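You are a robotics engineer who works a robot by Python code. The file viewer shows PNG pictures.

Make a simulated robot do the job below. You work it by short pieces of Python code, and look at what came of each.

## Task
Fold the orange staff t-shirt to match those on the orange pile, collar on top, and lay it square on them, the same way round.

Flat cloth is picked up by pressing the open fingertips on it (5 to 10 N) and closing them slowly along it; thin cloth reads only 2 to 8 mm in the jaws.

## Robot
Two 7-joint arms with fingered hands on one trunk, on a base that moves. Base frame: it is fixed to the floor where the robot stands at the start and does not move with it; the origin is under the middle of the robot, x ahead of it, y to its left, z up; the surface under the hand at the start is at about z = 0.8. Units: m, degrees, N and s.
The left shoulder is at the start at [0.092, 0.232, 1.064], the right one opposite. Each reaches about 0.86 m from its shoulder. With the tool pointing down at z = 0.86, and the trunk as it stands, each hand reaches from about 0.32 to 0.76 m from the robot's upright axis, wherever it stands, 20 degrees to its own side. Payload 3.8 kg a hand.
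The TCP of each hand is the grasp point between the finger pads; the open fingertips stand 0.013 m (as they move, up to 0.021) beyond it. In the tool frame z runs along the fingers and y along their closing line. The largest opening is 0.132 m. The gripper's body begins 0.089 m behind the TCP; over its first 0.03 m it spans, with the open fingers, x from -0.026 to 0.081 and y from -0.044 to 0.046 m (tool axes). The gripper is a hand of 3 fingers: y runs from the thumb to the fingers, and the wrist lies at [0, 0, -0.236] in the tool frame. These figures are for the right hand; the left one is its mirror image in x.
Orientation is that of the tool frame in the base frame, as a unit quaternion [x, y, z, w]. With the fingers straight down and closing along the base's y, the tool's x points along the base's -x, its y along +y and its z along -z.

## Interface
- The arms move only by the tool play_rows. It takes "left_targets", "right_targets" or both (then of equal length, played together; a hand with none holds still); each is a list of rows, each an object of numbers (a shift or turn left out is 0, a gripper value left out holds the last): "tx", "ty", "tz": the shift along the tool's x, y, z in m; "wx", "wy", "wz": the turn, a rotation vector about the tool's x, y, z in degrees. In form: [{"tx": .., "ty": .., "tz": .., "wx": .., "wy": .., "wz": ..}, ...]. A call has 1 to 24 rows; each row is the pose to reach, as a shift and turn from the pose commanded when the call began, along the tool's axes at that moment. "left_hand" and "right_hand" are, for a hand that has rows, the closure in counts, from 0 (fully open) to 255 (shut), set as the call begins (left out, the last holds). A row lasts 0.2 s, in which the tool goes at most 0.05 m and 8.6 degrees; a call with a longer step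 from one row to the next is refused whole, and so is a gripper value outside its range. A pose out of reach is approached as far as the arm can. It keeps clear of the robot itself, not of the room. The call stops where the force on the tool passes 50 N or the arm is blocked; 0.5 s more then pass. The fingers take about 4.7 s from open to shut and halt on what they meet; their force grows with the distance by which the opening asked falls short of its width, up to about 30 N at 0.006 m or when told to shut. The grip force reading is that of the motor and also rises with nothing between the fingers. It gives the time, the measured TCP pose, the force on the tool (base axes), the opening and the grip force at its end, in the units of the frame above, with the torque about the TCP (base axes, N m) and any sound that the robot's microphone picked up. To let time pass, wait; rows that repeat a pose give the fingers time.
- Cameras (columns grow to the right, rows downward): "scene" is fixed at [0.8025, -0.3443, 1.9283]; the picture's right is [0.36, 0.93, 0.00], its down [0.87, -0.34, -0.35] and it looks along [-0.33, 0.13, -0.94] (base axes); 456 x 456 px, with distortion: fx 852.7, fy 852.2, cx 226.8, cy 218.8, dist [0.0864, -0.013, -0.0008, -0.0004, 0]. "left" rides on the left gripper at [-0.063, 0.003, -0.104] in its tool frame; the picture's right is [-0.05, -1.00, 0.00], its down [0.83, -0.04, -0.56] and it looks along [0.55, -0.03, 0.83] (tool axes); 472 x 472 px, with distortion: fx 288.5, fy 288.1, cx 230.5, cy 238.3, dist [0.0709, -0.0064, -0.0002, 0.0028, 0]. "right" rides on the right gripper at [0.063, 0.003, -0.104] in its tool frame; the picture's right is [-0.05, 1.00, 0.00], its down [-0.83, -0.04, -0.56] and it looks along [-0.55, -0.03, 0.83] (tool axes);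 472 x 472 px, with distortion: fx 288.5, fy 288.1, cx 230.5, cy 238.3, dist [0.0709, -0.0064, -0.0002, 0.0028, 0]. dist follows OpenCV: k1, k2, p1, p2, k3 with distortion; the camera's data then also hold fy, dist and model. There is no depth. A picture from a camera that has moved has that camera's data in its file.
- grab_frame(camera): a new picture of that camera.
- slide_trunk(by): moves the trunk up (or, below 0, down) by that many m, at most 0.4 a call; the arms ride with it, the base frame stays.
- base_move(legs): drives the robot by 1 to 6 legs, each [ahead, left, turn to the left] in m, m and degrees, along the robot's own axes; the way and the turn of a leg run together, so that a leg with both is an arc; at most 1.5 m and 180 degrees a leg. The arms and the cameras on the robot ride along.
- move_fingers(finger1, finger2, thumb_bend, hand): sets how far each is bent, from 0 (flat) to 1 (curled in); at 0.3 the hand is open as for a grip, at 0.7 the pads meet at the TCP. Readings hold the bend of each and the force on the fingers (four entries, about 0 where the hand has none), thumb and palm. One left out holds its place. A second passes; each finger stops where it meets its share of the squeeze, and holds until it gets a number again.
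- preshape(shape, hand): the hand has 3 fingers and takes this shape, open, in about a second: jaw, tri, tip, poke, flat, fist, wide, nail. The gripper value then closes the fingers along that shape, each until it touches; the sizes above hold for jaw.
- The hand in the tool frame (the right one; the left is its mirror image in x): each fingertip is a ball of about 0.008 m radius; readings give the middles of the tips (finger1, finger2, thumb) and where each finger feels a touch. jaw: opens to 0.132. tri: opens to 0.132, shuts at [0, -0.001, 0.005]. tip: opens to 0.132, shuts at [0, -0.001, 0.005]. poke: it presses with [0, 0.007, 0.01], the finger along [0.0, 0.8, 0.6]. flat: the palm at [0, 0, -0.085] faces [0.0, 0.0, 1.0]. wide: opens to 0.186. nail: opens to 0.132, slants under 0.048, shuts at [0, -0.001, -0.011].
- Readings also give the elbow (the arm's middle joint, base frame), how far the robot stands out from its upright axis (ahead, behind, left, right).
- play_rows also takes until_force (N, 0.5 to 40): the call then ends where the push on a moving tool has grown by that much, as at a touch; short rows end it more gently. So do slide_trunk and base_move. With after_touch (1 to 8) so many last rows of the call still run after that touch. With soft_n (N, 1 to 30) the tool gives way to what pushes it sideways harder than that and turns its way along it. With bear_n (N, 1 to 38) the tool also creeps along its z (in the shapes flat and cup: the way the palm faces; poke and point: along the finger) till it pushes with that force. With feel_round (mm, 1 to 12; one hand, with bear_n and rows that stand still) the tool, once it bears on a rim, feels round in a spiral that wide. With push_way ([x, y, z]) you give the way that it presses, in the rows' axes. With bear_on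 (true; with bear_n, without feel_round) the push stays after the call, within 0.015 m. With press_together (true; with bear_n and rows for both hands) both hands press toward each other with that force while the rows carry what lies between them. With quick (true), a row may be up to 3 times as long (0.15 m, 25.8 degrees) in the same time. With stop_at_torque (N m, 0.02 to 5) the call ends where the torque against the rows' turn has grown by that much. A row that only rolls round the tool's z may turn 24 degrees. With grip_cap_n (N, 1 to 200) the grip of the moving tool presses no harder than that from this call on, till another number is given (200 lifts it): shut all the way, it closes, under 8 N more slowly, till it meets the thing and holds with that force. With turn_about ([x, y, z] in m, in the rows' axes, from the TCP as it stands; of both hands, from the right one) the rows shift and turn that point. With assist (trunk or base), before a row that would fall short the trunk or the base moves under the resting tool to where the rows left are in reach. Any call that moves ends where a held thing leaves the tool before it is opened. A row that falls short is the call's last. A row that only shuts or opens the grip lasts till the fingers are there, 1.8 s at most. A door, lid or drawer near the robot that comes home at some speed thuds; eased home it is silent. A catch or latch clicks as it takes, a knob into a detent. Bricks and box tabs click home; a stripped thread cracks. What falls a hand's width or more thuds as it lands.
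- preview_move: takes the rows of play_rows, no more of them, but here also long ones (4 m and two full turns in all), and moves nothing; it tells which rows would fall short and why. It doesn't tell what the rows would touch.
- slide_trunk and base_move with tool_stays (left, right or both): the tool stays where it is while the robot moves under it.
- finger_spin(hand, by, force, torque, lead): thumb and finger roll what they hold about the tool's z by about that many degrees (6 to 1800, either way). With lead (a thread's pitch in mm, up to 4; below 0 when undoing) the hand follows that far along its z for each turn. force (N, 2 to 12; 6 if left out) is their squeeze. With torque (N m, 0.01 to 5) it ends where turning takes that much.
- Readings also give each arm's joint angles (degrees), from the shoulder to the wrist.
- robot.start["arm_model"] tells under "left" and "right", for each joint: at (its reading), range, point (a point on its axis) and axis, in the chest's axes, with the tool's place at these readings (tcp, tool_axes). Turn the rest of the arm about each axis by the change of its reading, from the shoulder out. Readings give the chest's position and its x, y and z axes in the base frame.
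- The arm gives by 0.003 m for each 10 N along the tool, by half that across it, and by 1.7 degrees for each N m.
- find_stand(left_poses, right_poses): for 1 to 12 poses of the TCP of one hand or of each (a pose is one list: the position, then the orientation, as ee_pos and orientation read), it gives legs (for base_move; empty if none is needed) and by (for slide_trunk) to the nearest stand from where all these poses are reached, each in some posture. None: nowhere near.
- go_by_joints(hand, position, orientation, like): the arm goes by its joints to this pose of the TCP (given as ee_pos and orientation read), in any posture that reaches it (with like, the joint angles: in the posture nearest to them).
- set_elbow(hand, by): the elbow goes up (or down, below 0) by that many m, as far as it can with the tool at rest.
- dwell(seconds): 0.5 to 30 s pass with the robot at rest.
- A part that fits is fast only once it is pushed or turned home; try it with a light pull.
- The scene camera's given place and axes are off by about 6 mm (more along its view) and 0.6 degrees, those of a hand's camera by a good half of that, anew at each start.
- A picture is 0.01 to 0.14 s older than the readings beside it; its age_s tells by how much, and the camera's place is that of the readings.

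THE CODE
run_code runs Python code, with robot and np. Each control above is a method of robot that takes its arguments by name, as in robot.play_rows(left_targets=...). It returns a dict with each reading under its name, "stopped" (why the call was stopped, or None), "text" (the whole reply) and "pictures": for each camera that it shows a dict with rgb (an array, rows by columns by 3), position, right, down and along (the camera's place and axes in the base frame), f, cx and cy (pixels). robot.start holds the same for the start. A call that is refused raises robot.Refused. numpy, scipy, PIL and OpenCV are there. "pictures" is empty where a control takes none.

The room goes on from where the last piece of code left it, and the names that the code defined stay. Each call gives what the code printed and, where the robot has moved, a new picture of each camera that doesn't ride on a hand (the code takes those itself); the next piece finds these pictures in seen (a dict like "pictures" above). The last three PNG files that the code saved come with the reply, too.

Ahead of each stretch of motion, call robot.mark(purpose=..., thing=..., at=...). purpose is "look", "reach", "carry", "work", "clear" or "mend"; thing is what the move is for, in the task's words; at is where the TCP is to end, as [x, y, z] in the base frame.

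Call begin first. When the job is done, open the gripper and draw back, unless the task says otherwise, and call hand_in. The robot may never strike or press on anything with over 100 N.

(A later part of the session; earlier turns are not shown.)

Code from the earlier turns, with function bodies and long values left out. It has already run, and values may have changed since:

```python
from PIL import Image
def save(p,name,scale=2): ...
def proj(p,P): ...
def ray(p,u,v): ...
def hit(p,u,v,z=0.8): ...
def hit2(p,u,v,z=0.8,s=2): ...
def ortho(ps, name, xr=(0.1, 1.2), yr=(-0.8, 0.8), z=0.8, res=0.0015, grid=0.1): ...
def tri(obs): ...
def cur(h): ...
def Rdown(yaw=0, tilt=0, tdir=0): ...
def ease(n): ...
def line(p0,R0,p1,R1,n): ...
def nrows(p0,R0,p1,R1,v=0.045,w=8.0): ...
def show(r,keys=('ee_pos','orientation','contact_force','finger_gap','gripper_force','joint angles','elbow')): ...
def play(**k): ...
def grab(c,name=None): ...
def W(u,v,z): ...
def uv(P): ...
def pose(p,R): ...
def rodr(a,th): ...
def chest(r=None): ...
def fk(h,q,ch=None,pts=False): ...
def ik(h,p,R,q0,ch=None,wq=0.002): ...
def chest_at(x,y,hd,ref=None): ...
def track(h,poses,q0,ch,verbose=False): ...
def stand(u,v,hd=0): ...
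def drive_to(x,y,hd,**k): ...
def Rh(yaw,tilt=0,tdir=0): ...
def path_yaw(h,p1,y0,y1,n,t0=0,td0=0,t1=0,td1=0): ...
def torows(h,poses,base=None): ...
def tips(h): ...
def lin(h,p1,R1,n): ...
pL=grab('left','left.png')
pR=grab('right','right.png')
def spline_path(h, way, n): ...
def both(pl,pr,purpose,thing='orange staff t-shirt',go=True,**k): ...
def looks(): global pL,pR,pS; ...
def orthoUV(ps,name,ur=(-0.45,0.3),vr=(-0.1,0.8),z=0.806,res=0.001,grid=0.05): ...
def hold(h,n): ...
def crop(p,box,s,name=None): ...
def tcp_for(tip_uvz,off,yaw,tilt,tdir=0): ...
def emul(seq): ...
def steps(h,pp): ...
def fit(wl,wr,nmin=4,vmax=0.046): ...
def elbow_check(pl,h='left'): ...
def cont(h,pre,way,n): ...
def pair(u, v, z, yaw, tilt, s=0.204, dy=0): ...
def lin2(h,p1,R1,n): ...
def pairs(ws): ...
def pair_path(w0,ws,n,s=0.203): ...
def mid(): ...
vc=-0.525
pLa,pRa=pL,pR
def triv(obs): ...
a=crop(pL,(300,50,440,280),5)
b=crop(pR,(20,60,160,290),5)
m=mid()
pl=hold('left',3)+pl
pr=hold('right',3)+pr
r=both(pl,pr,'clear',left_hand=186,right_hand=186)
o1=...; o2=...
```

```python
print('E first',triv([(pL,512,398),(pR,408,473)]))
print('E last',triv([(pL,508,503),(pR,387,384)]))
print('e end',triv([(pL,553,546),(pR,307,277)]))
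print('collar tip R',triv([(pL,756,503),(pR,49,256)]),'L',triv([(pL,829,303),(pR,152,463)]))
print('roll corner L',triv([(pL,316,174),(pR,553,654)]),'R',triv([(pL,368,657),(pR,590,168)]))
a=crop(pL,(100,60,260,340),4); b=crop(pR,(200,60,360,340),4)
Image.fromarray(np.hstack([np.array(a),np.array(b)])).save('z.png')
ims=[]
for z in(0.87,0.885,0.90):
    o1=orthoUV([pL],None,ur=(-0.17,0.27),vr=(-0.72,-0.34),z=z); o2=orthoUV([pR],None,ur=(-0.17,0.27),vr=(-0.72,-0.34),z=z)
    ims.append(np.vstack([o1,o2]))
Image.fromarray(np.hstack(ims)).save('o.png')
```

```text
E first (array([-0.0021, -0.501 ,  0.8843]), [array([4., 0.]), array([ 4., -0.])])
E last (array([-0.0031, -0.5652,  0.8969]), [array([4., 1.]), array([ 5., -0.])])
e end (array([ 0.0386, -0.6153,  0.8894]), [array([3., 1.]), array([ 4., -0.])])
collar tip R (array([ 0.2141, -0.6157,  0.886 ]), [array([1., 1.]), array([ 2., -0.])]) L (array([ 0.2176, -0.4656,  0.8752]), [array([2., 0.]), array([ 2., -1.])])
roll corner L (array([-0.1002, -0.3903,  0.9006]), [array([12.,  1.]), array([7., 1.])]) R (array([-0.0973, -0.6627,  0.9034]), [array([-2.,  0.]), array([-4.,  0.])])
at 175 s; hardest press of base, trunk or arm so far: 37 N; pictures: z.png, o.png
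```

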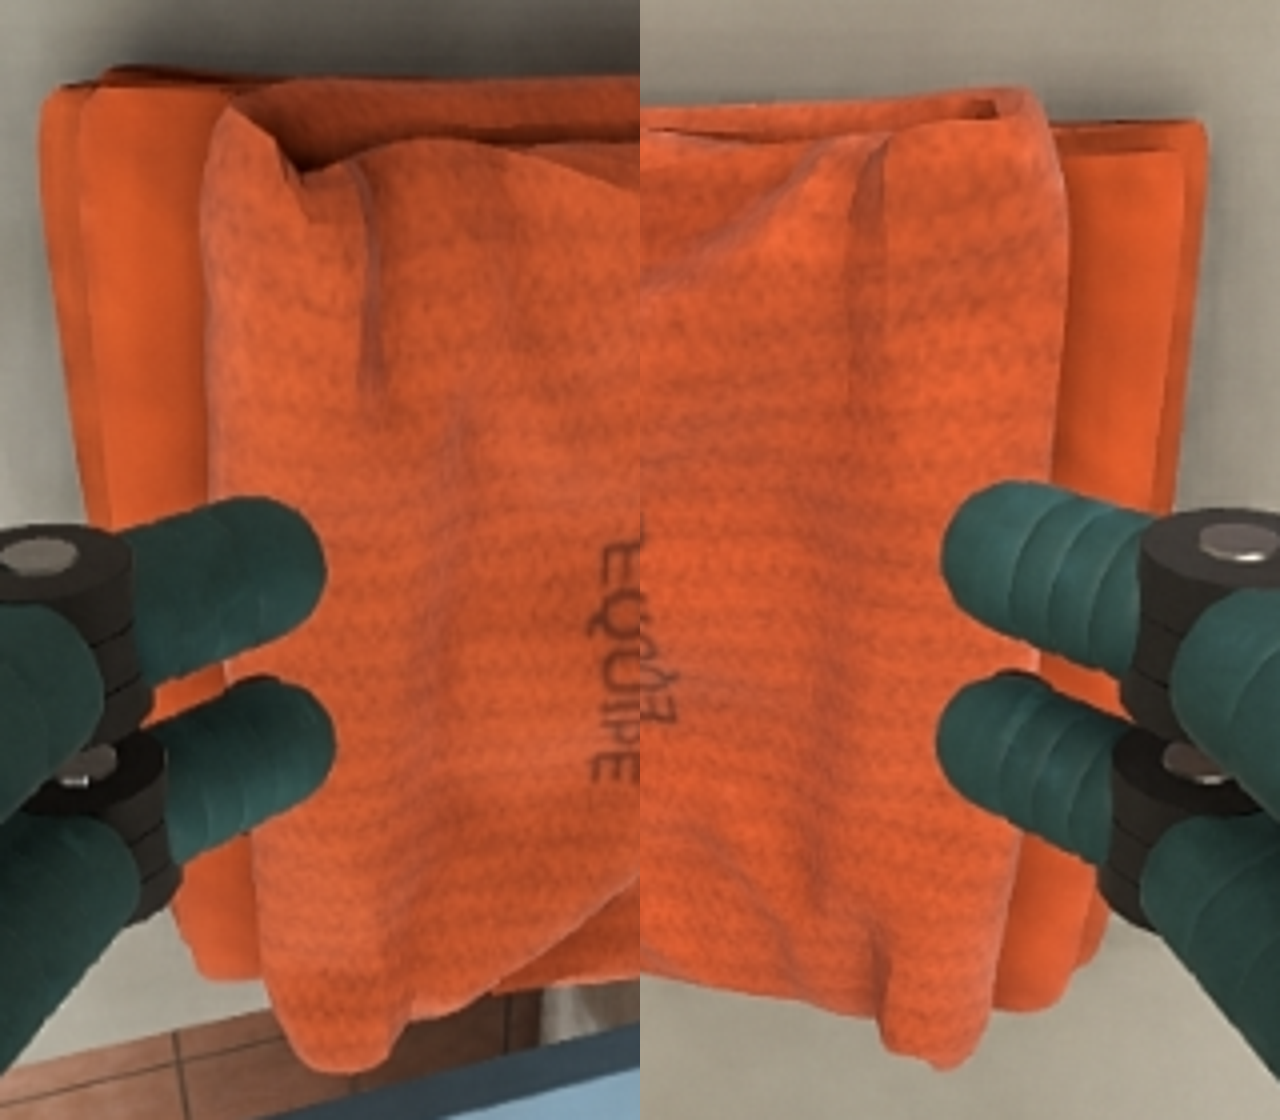

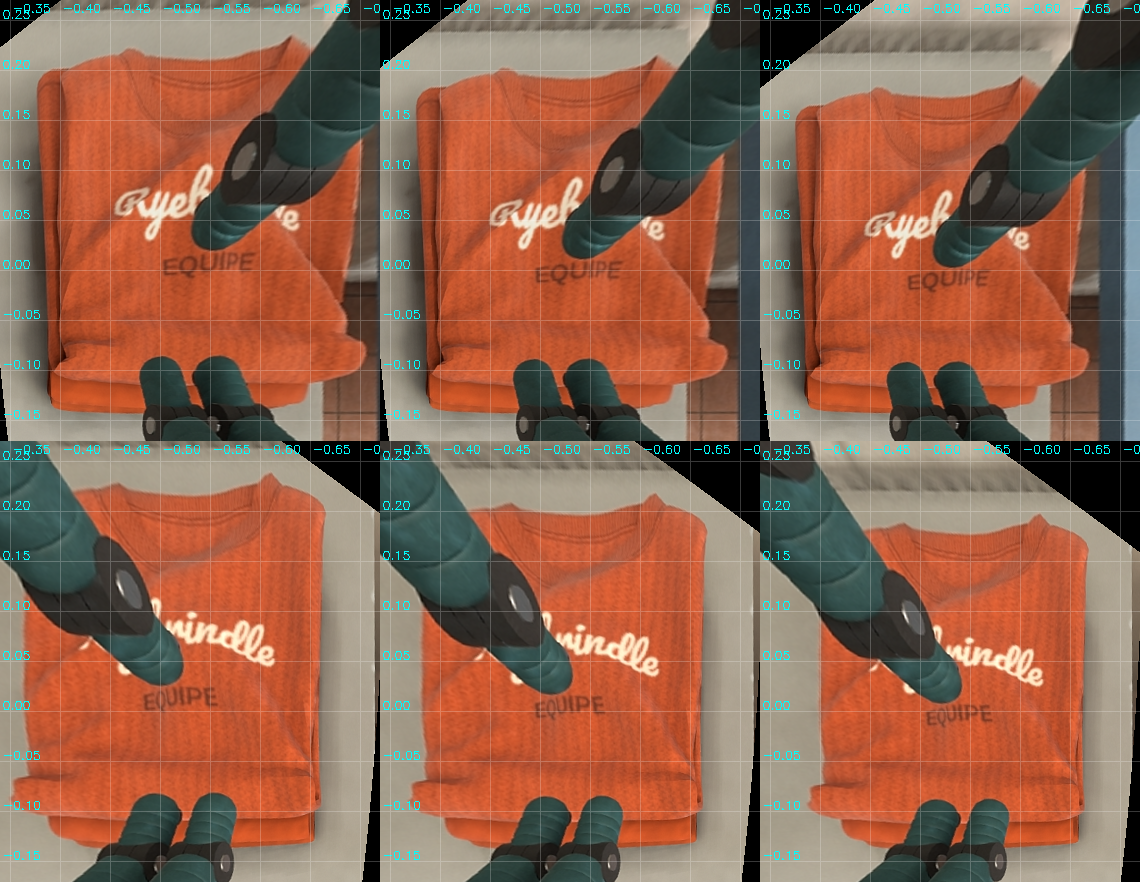

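```python
pl,pr=fit([(-0.088,-0.437,0.99,45,8),(-0.082,-0.443,0.93,0,0)],[(-0.088,-0.617,0.986,135,8),(-0.082,-0.608,0.926,180,0)],14)
r=both(pl,pr,'reach',left_hand=138,right_hand=138)
if r: looks(); print([uv(t) for t in tips('left')],[uv(t) for t in tips('right')])
```

```text
rows 15 [(np.float64(0.011327689895852375), np.float64(8.281078615897412)), (np.float64(0.01125668142470568), np.float64(8.231495766744906))]
t 178.2 stopped None
  left ee_pos=[0.4983, -0.9842, 0.9305] orientation=[0.035, 0.999, -0.001, 0.001] contact_force=[-0.4, 0.3, -0.3] finger_gap=0.06 gripper_force=0.1 joint angles=[129.0, 49.4, -80.5, 83.7, -75.0, 92.7, -26.7] elbow=[0.3569, -0.7209, 1.145]
  right ee_pos=[0.4879, -1.1478, 0.9254] orientation=[0.999, -0.032, 0.002, 0.001] contact_force=[-0.2, 0.4, 0.0] finger_gap=0.06 gripper_force=0.1 joint angles=[126.0, 53.3, -77.8, 86.2, -77.1, 94.0, -29.3] elbow=[0.3011, -1.3801, 1.134]
  base [-0.0601, -1.0114, -4.5] chest [-0.0134, -1.0126, 1.0489] trunk [-0.35, 0.132]
[array([-0.0698, -0.406 ,  0.9261]), array([-0.0939, -0.4056,  0.9251]), array([-0.0821, -0.4825,  0.9261])] [array([-0.07  , -0.6455,  0.9209]), array([-0.0941, -0.6457,  0.9203]), array([-0.0815, -0.5686,  0.9209])]
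at 178 s; hardest press of base, trunk or arm so far: 37 N; pictures: scene, left.png, right.png
```

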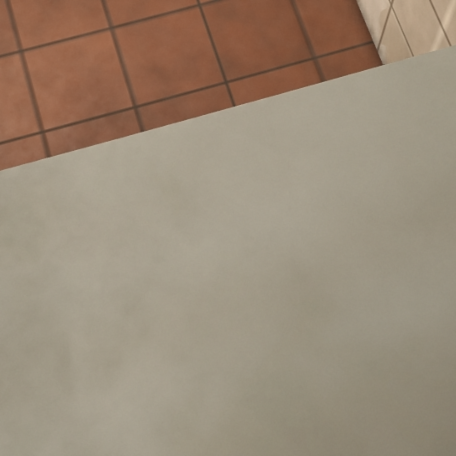

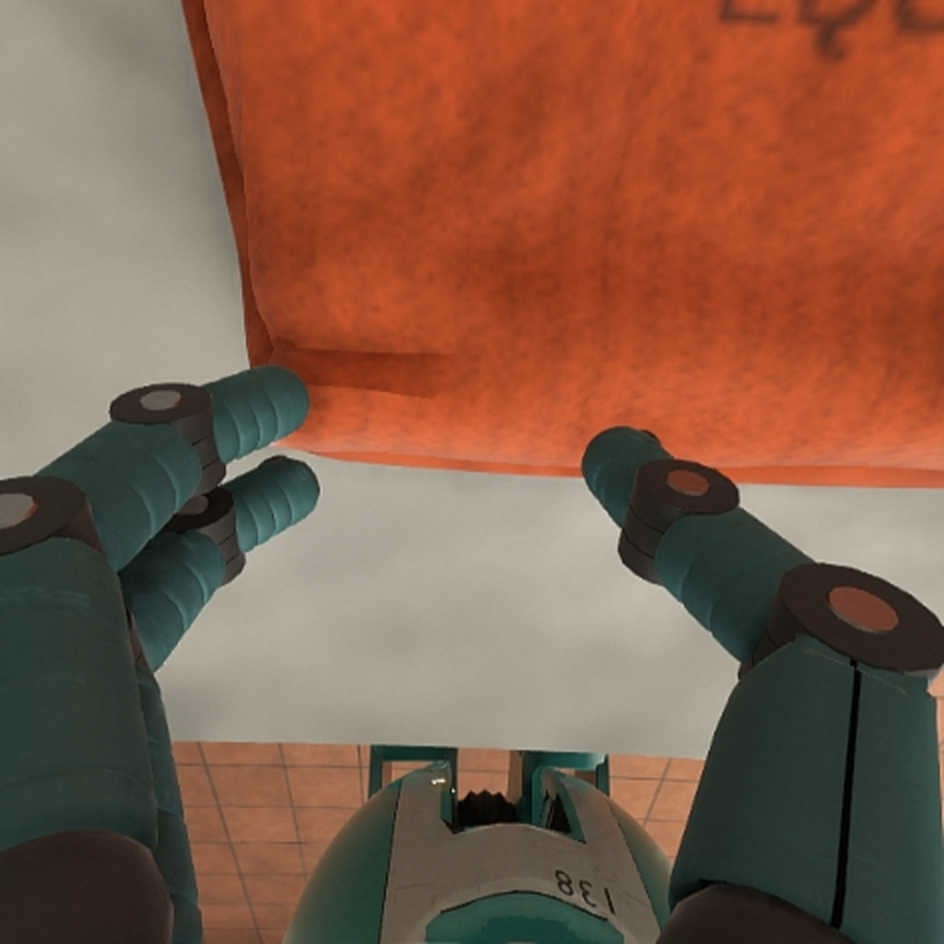

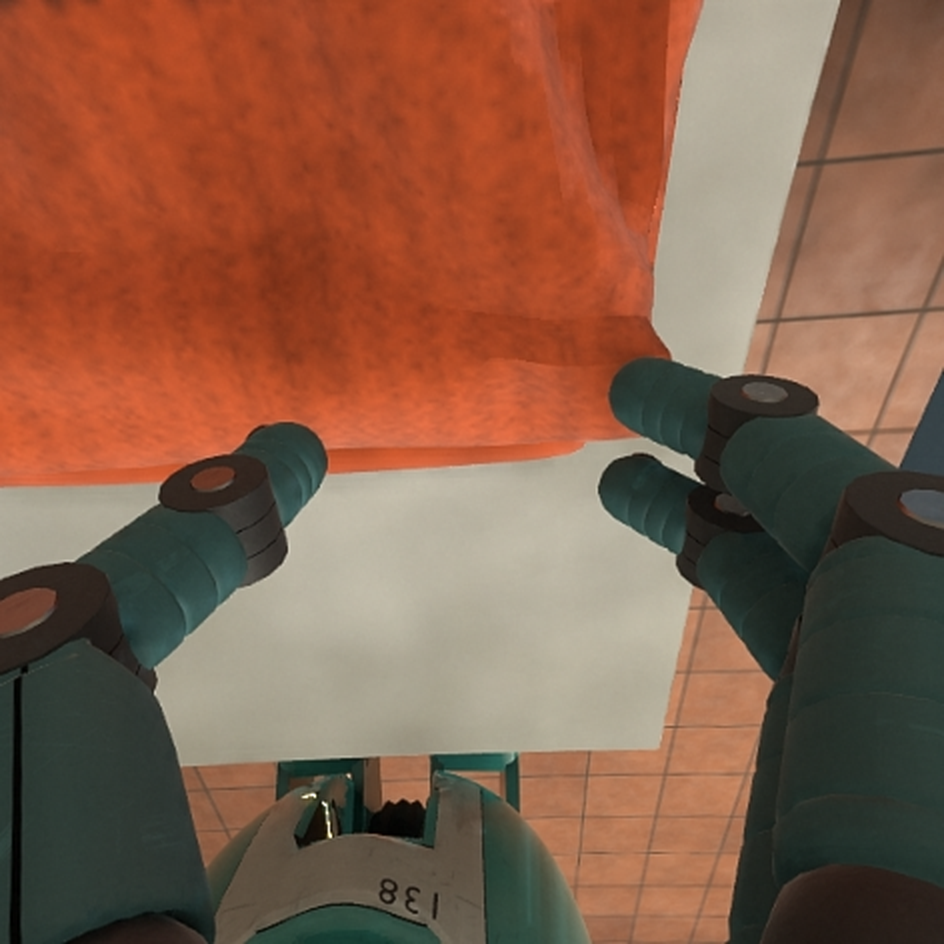

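```python
gL=W(-0.099,-0.444,0.870); gR=W(-0.099,-0.608,0.865)
robot.mark(purpose='work',thing='orange staff t-shirt',at=gL.tolist())
r=play(left_targets=torows('left',lin('left',gL,Rh(0),10)),right_targets=torows('right',lin('right',gR,Rh(180),10)),until_force=5)
print([uv(t) for t in tips('left')],[uv(t) for t in tips('right')])
looks()
```

```text
t 181.0 stopped stopped in row 9 (left hand): the force on the tool changed by as much as was asked; the commanded pose now lies on the row's line, as far along as the tool got
  left ee_pos=[0.4848, -0.9844, 0.8865] orientation=[0.034, 0.999, 0.001, 0.001] contact_force=[-0.8, -1.0, 2.9] finger_gap=0.06 gripper_force=0.1 joint angles=[125.1, 50.1, -81.6, 89.5, -78.0, 88.4, -22.9] elbow=[0.36, -0.7129, 1.124]
  right ee_pos=[0.4734, -1.1467, 0.8814] orientation=[0.999, -0.033, 0.003, 0.002] contact_force=[0.9, 0.0, 2.5] finger_gap=0.0603 gripper_force=0.1 joint angles=[121.8, 54.2, -78.8, 92.3, -80.2, 89.8, -25.7] elbow=[0.3008, -1.39, 1.1141]
  base [-0.0601, -1.0114, -4.5] chest [-0.0139, -1.0126, 1.0489] trunk [-0.35, 0.132]
[array([-0.0834, -0.407 ,  0.8822]), array([-0.1069, -0.4064,  0.8804]), array([-0.0955, -0.4836,  0.8819])] [array([-0.0838, -0.6457,  0.8767]), array([-0.1087, -0.6455,  0.8764]), array([-0.0959, -0.5685,  0.8769])]
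at 181 s; hardest press of base, trunk or arm so far: 37 N; pictures: scene, left.png, right.png
```

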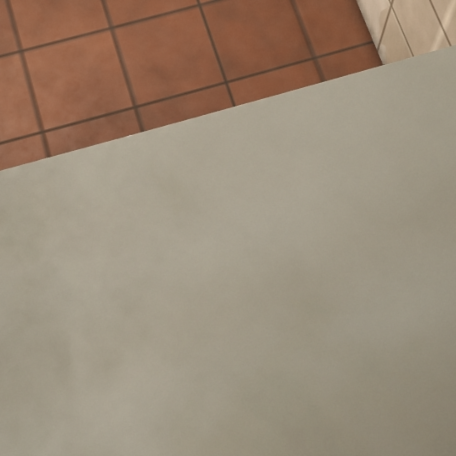

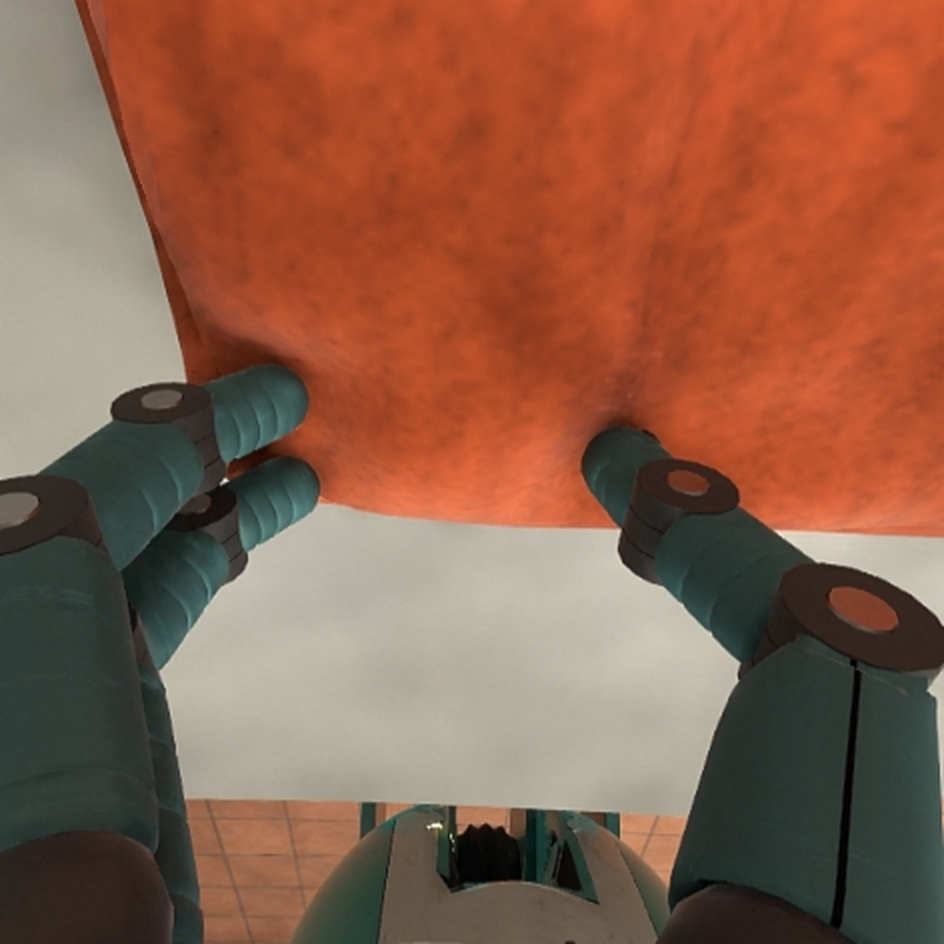

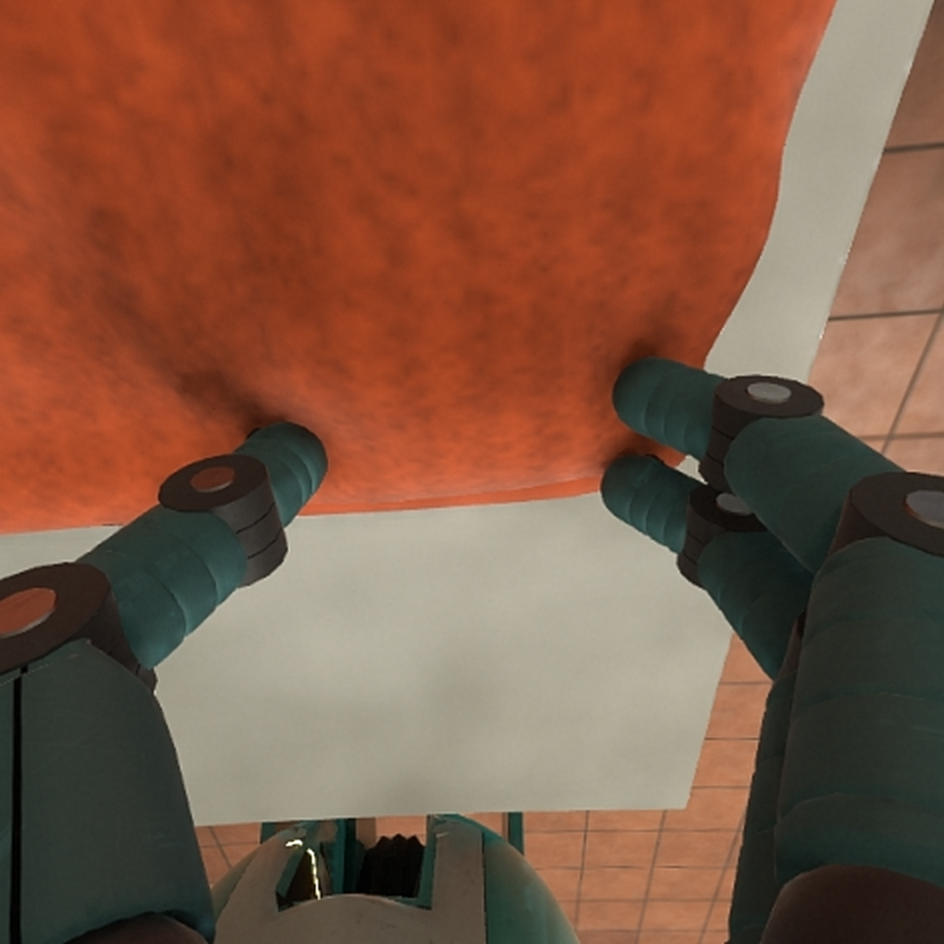

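```python
r=both(*fit([(-0.096,-0.44,0.91,0,0),(-0.09,-0.41,0.96,0,6)],[(-0.096,-0.612,0.905,180,0),(-0.09,-0.642,0.955,180,6)],4),'clear')
pl,pr=fit([(-0.08,-0.385,1.04,0,22),(-0.07,-0.38,1.13,0,42)],[(-0.08,-0.667,1.04,180,22),(-0.07,-0.672,1.13,180,42)],10)
r=both(pl,pr,'clear',left_hand=0,right_hand=0)
if r:
    looks()
    o1=orthoUV([pL],None,ur=(-0.2,0.3),vr=(-0.75,-0.3),z=0.88); o2=orthoUV([pR],None,ur=(-0.2,0.3),vr=(-0.75,-0.3),z=0.88)
    Image.fromarray(np.hstack([o1,o2])).save('o.png')
```

```text
rows 4 [(np.float64(0.027846673773918848), np.float64(2.689168797403588)), (np.float64(0.027811764003555353), np.float64(2.7049760613623857))]
t 182.2 stopped None
  left ee_pos=[0.493, -0.9498, 0.9586] orientation=[0.03, 0.998, -0.005, 0.05] contact_force=[-0.6, 0.2, -0.2] finger_gap=0.0609 gripper_force=0.0 joint angles=[130.1, 57.5, -78.1, 93.3, -77.6, 92.6, -23.9] elbow=[0.341, -0.6789, 1.1582]
  right ee_pos=[0.4781, -1.1829, 0.9539] orientation=[0.998, -0.033, 0.05, -0.002] contact_force=[-0.5, 0.6, 0.1] finger_gap=0.0606 gripper_force=0.0 joint angles=[126.5, 61.6, -74.9, 95.0, -79.2, 93.9, -28.1] elbow=[0.2761, -1.4188, 1.1451]
  base [-0.0601, -1.0114, -4.5] chest [-0.0134, -1.0125, 1.0489] trunk [-0.35, 0.132]
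rows 10 [(np.float64(0.023858474185571278), np.float64(5.075536270776447)), (np.float64(0.024578448201601703), np.float64(5.163330865900663))]
t 184.6 stopped None
  left ee_pos=[0.5142, -0.9218, 1.1299] orientation=[0.034, 0.933, -0.012, 0.358] contact_force=[-1.3, 0.9, -0.2] finger_gap=0.1311 gripper_force=0.1 joint angles=[144.2, 68.8, -73.3, 108.6, -96.4, 91.8, -18.4] elbow=[0.289, -0.6331, 1.2201]
  right ee_pos=[0.4953, -1.2128, 1.1302] orientation=[0.934, -0.03, 0.357, 0.012] contact_force=[-4.6, 1.8, 1.0] finger_gap=0.132 gripper_force=0.1 joint angles=[139.6, 73.0, -68.3, 109.2, -96.9, 92.3, -23.5] elbow=[0.2181, -1.456, 1.2031]
  base [-0.0601, -1.0114, -4.5] chest [-0.0135, -1.0126, 1.0492] trunk [-0.35, 0.132]
at 185 s; hardest press of base, trunk or arm so far: 37 N; pictures: scene, left.png, right.png, o.png
```

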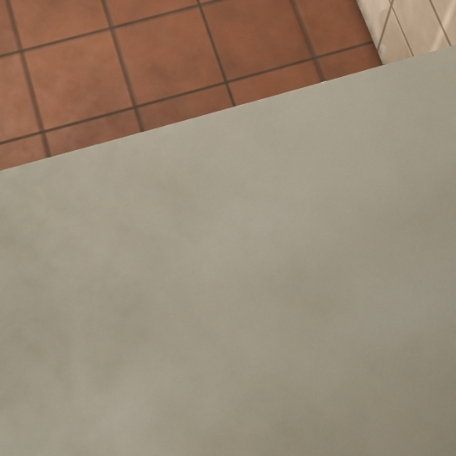

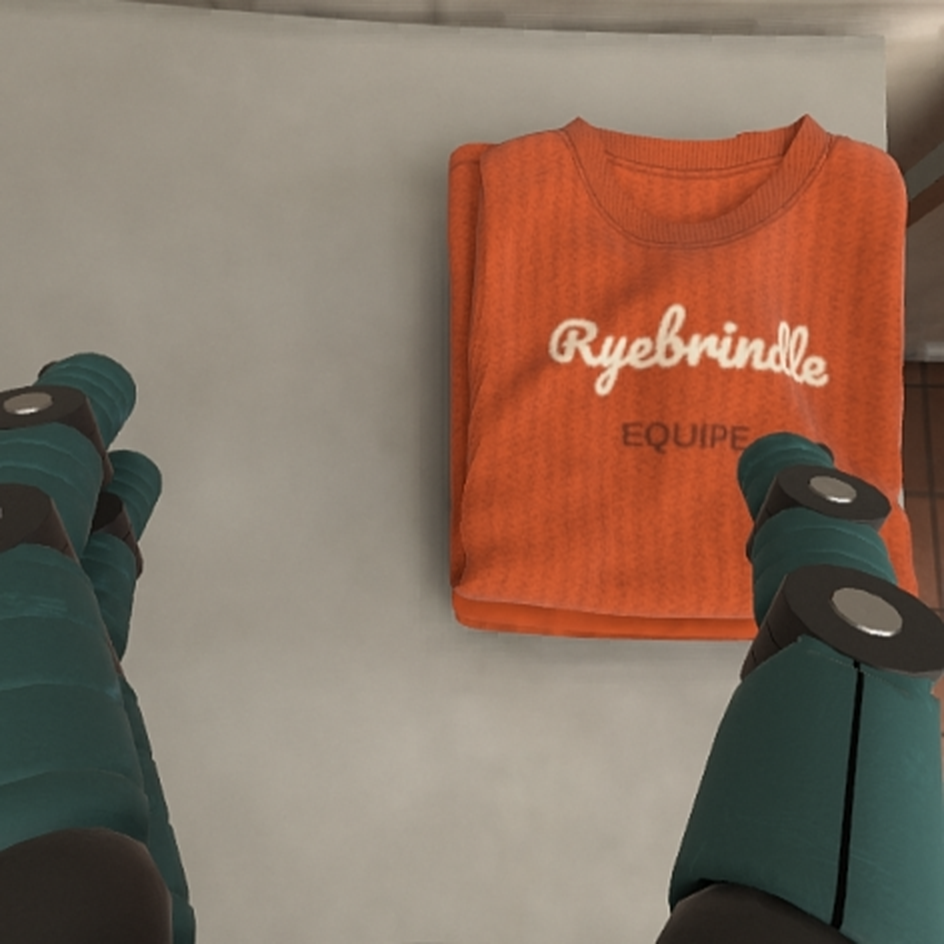

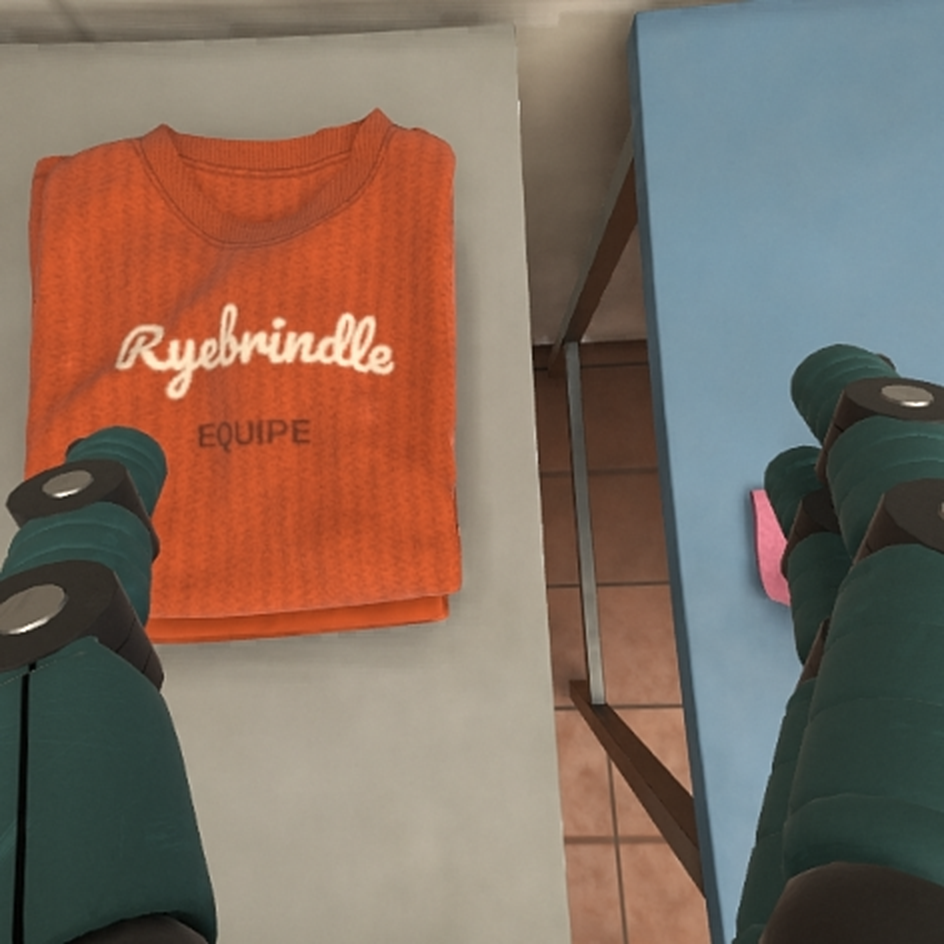

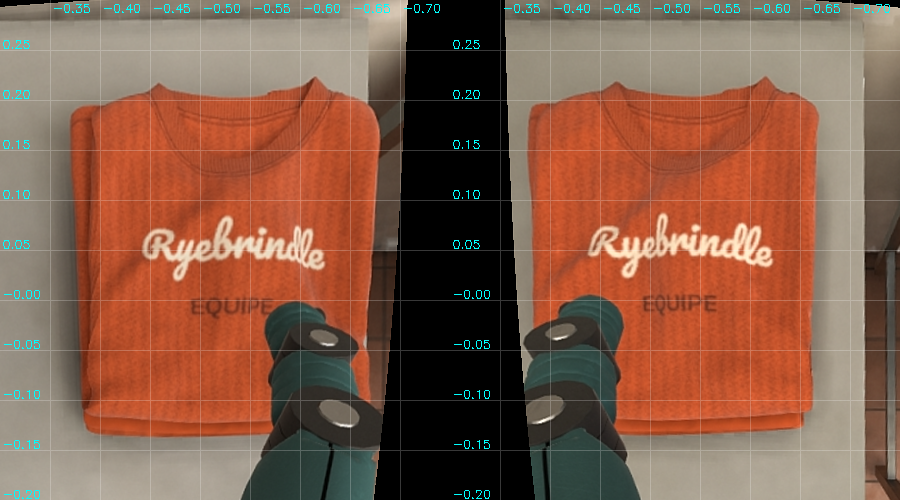

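Request:
hand_in()

```text
Handed in.
```

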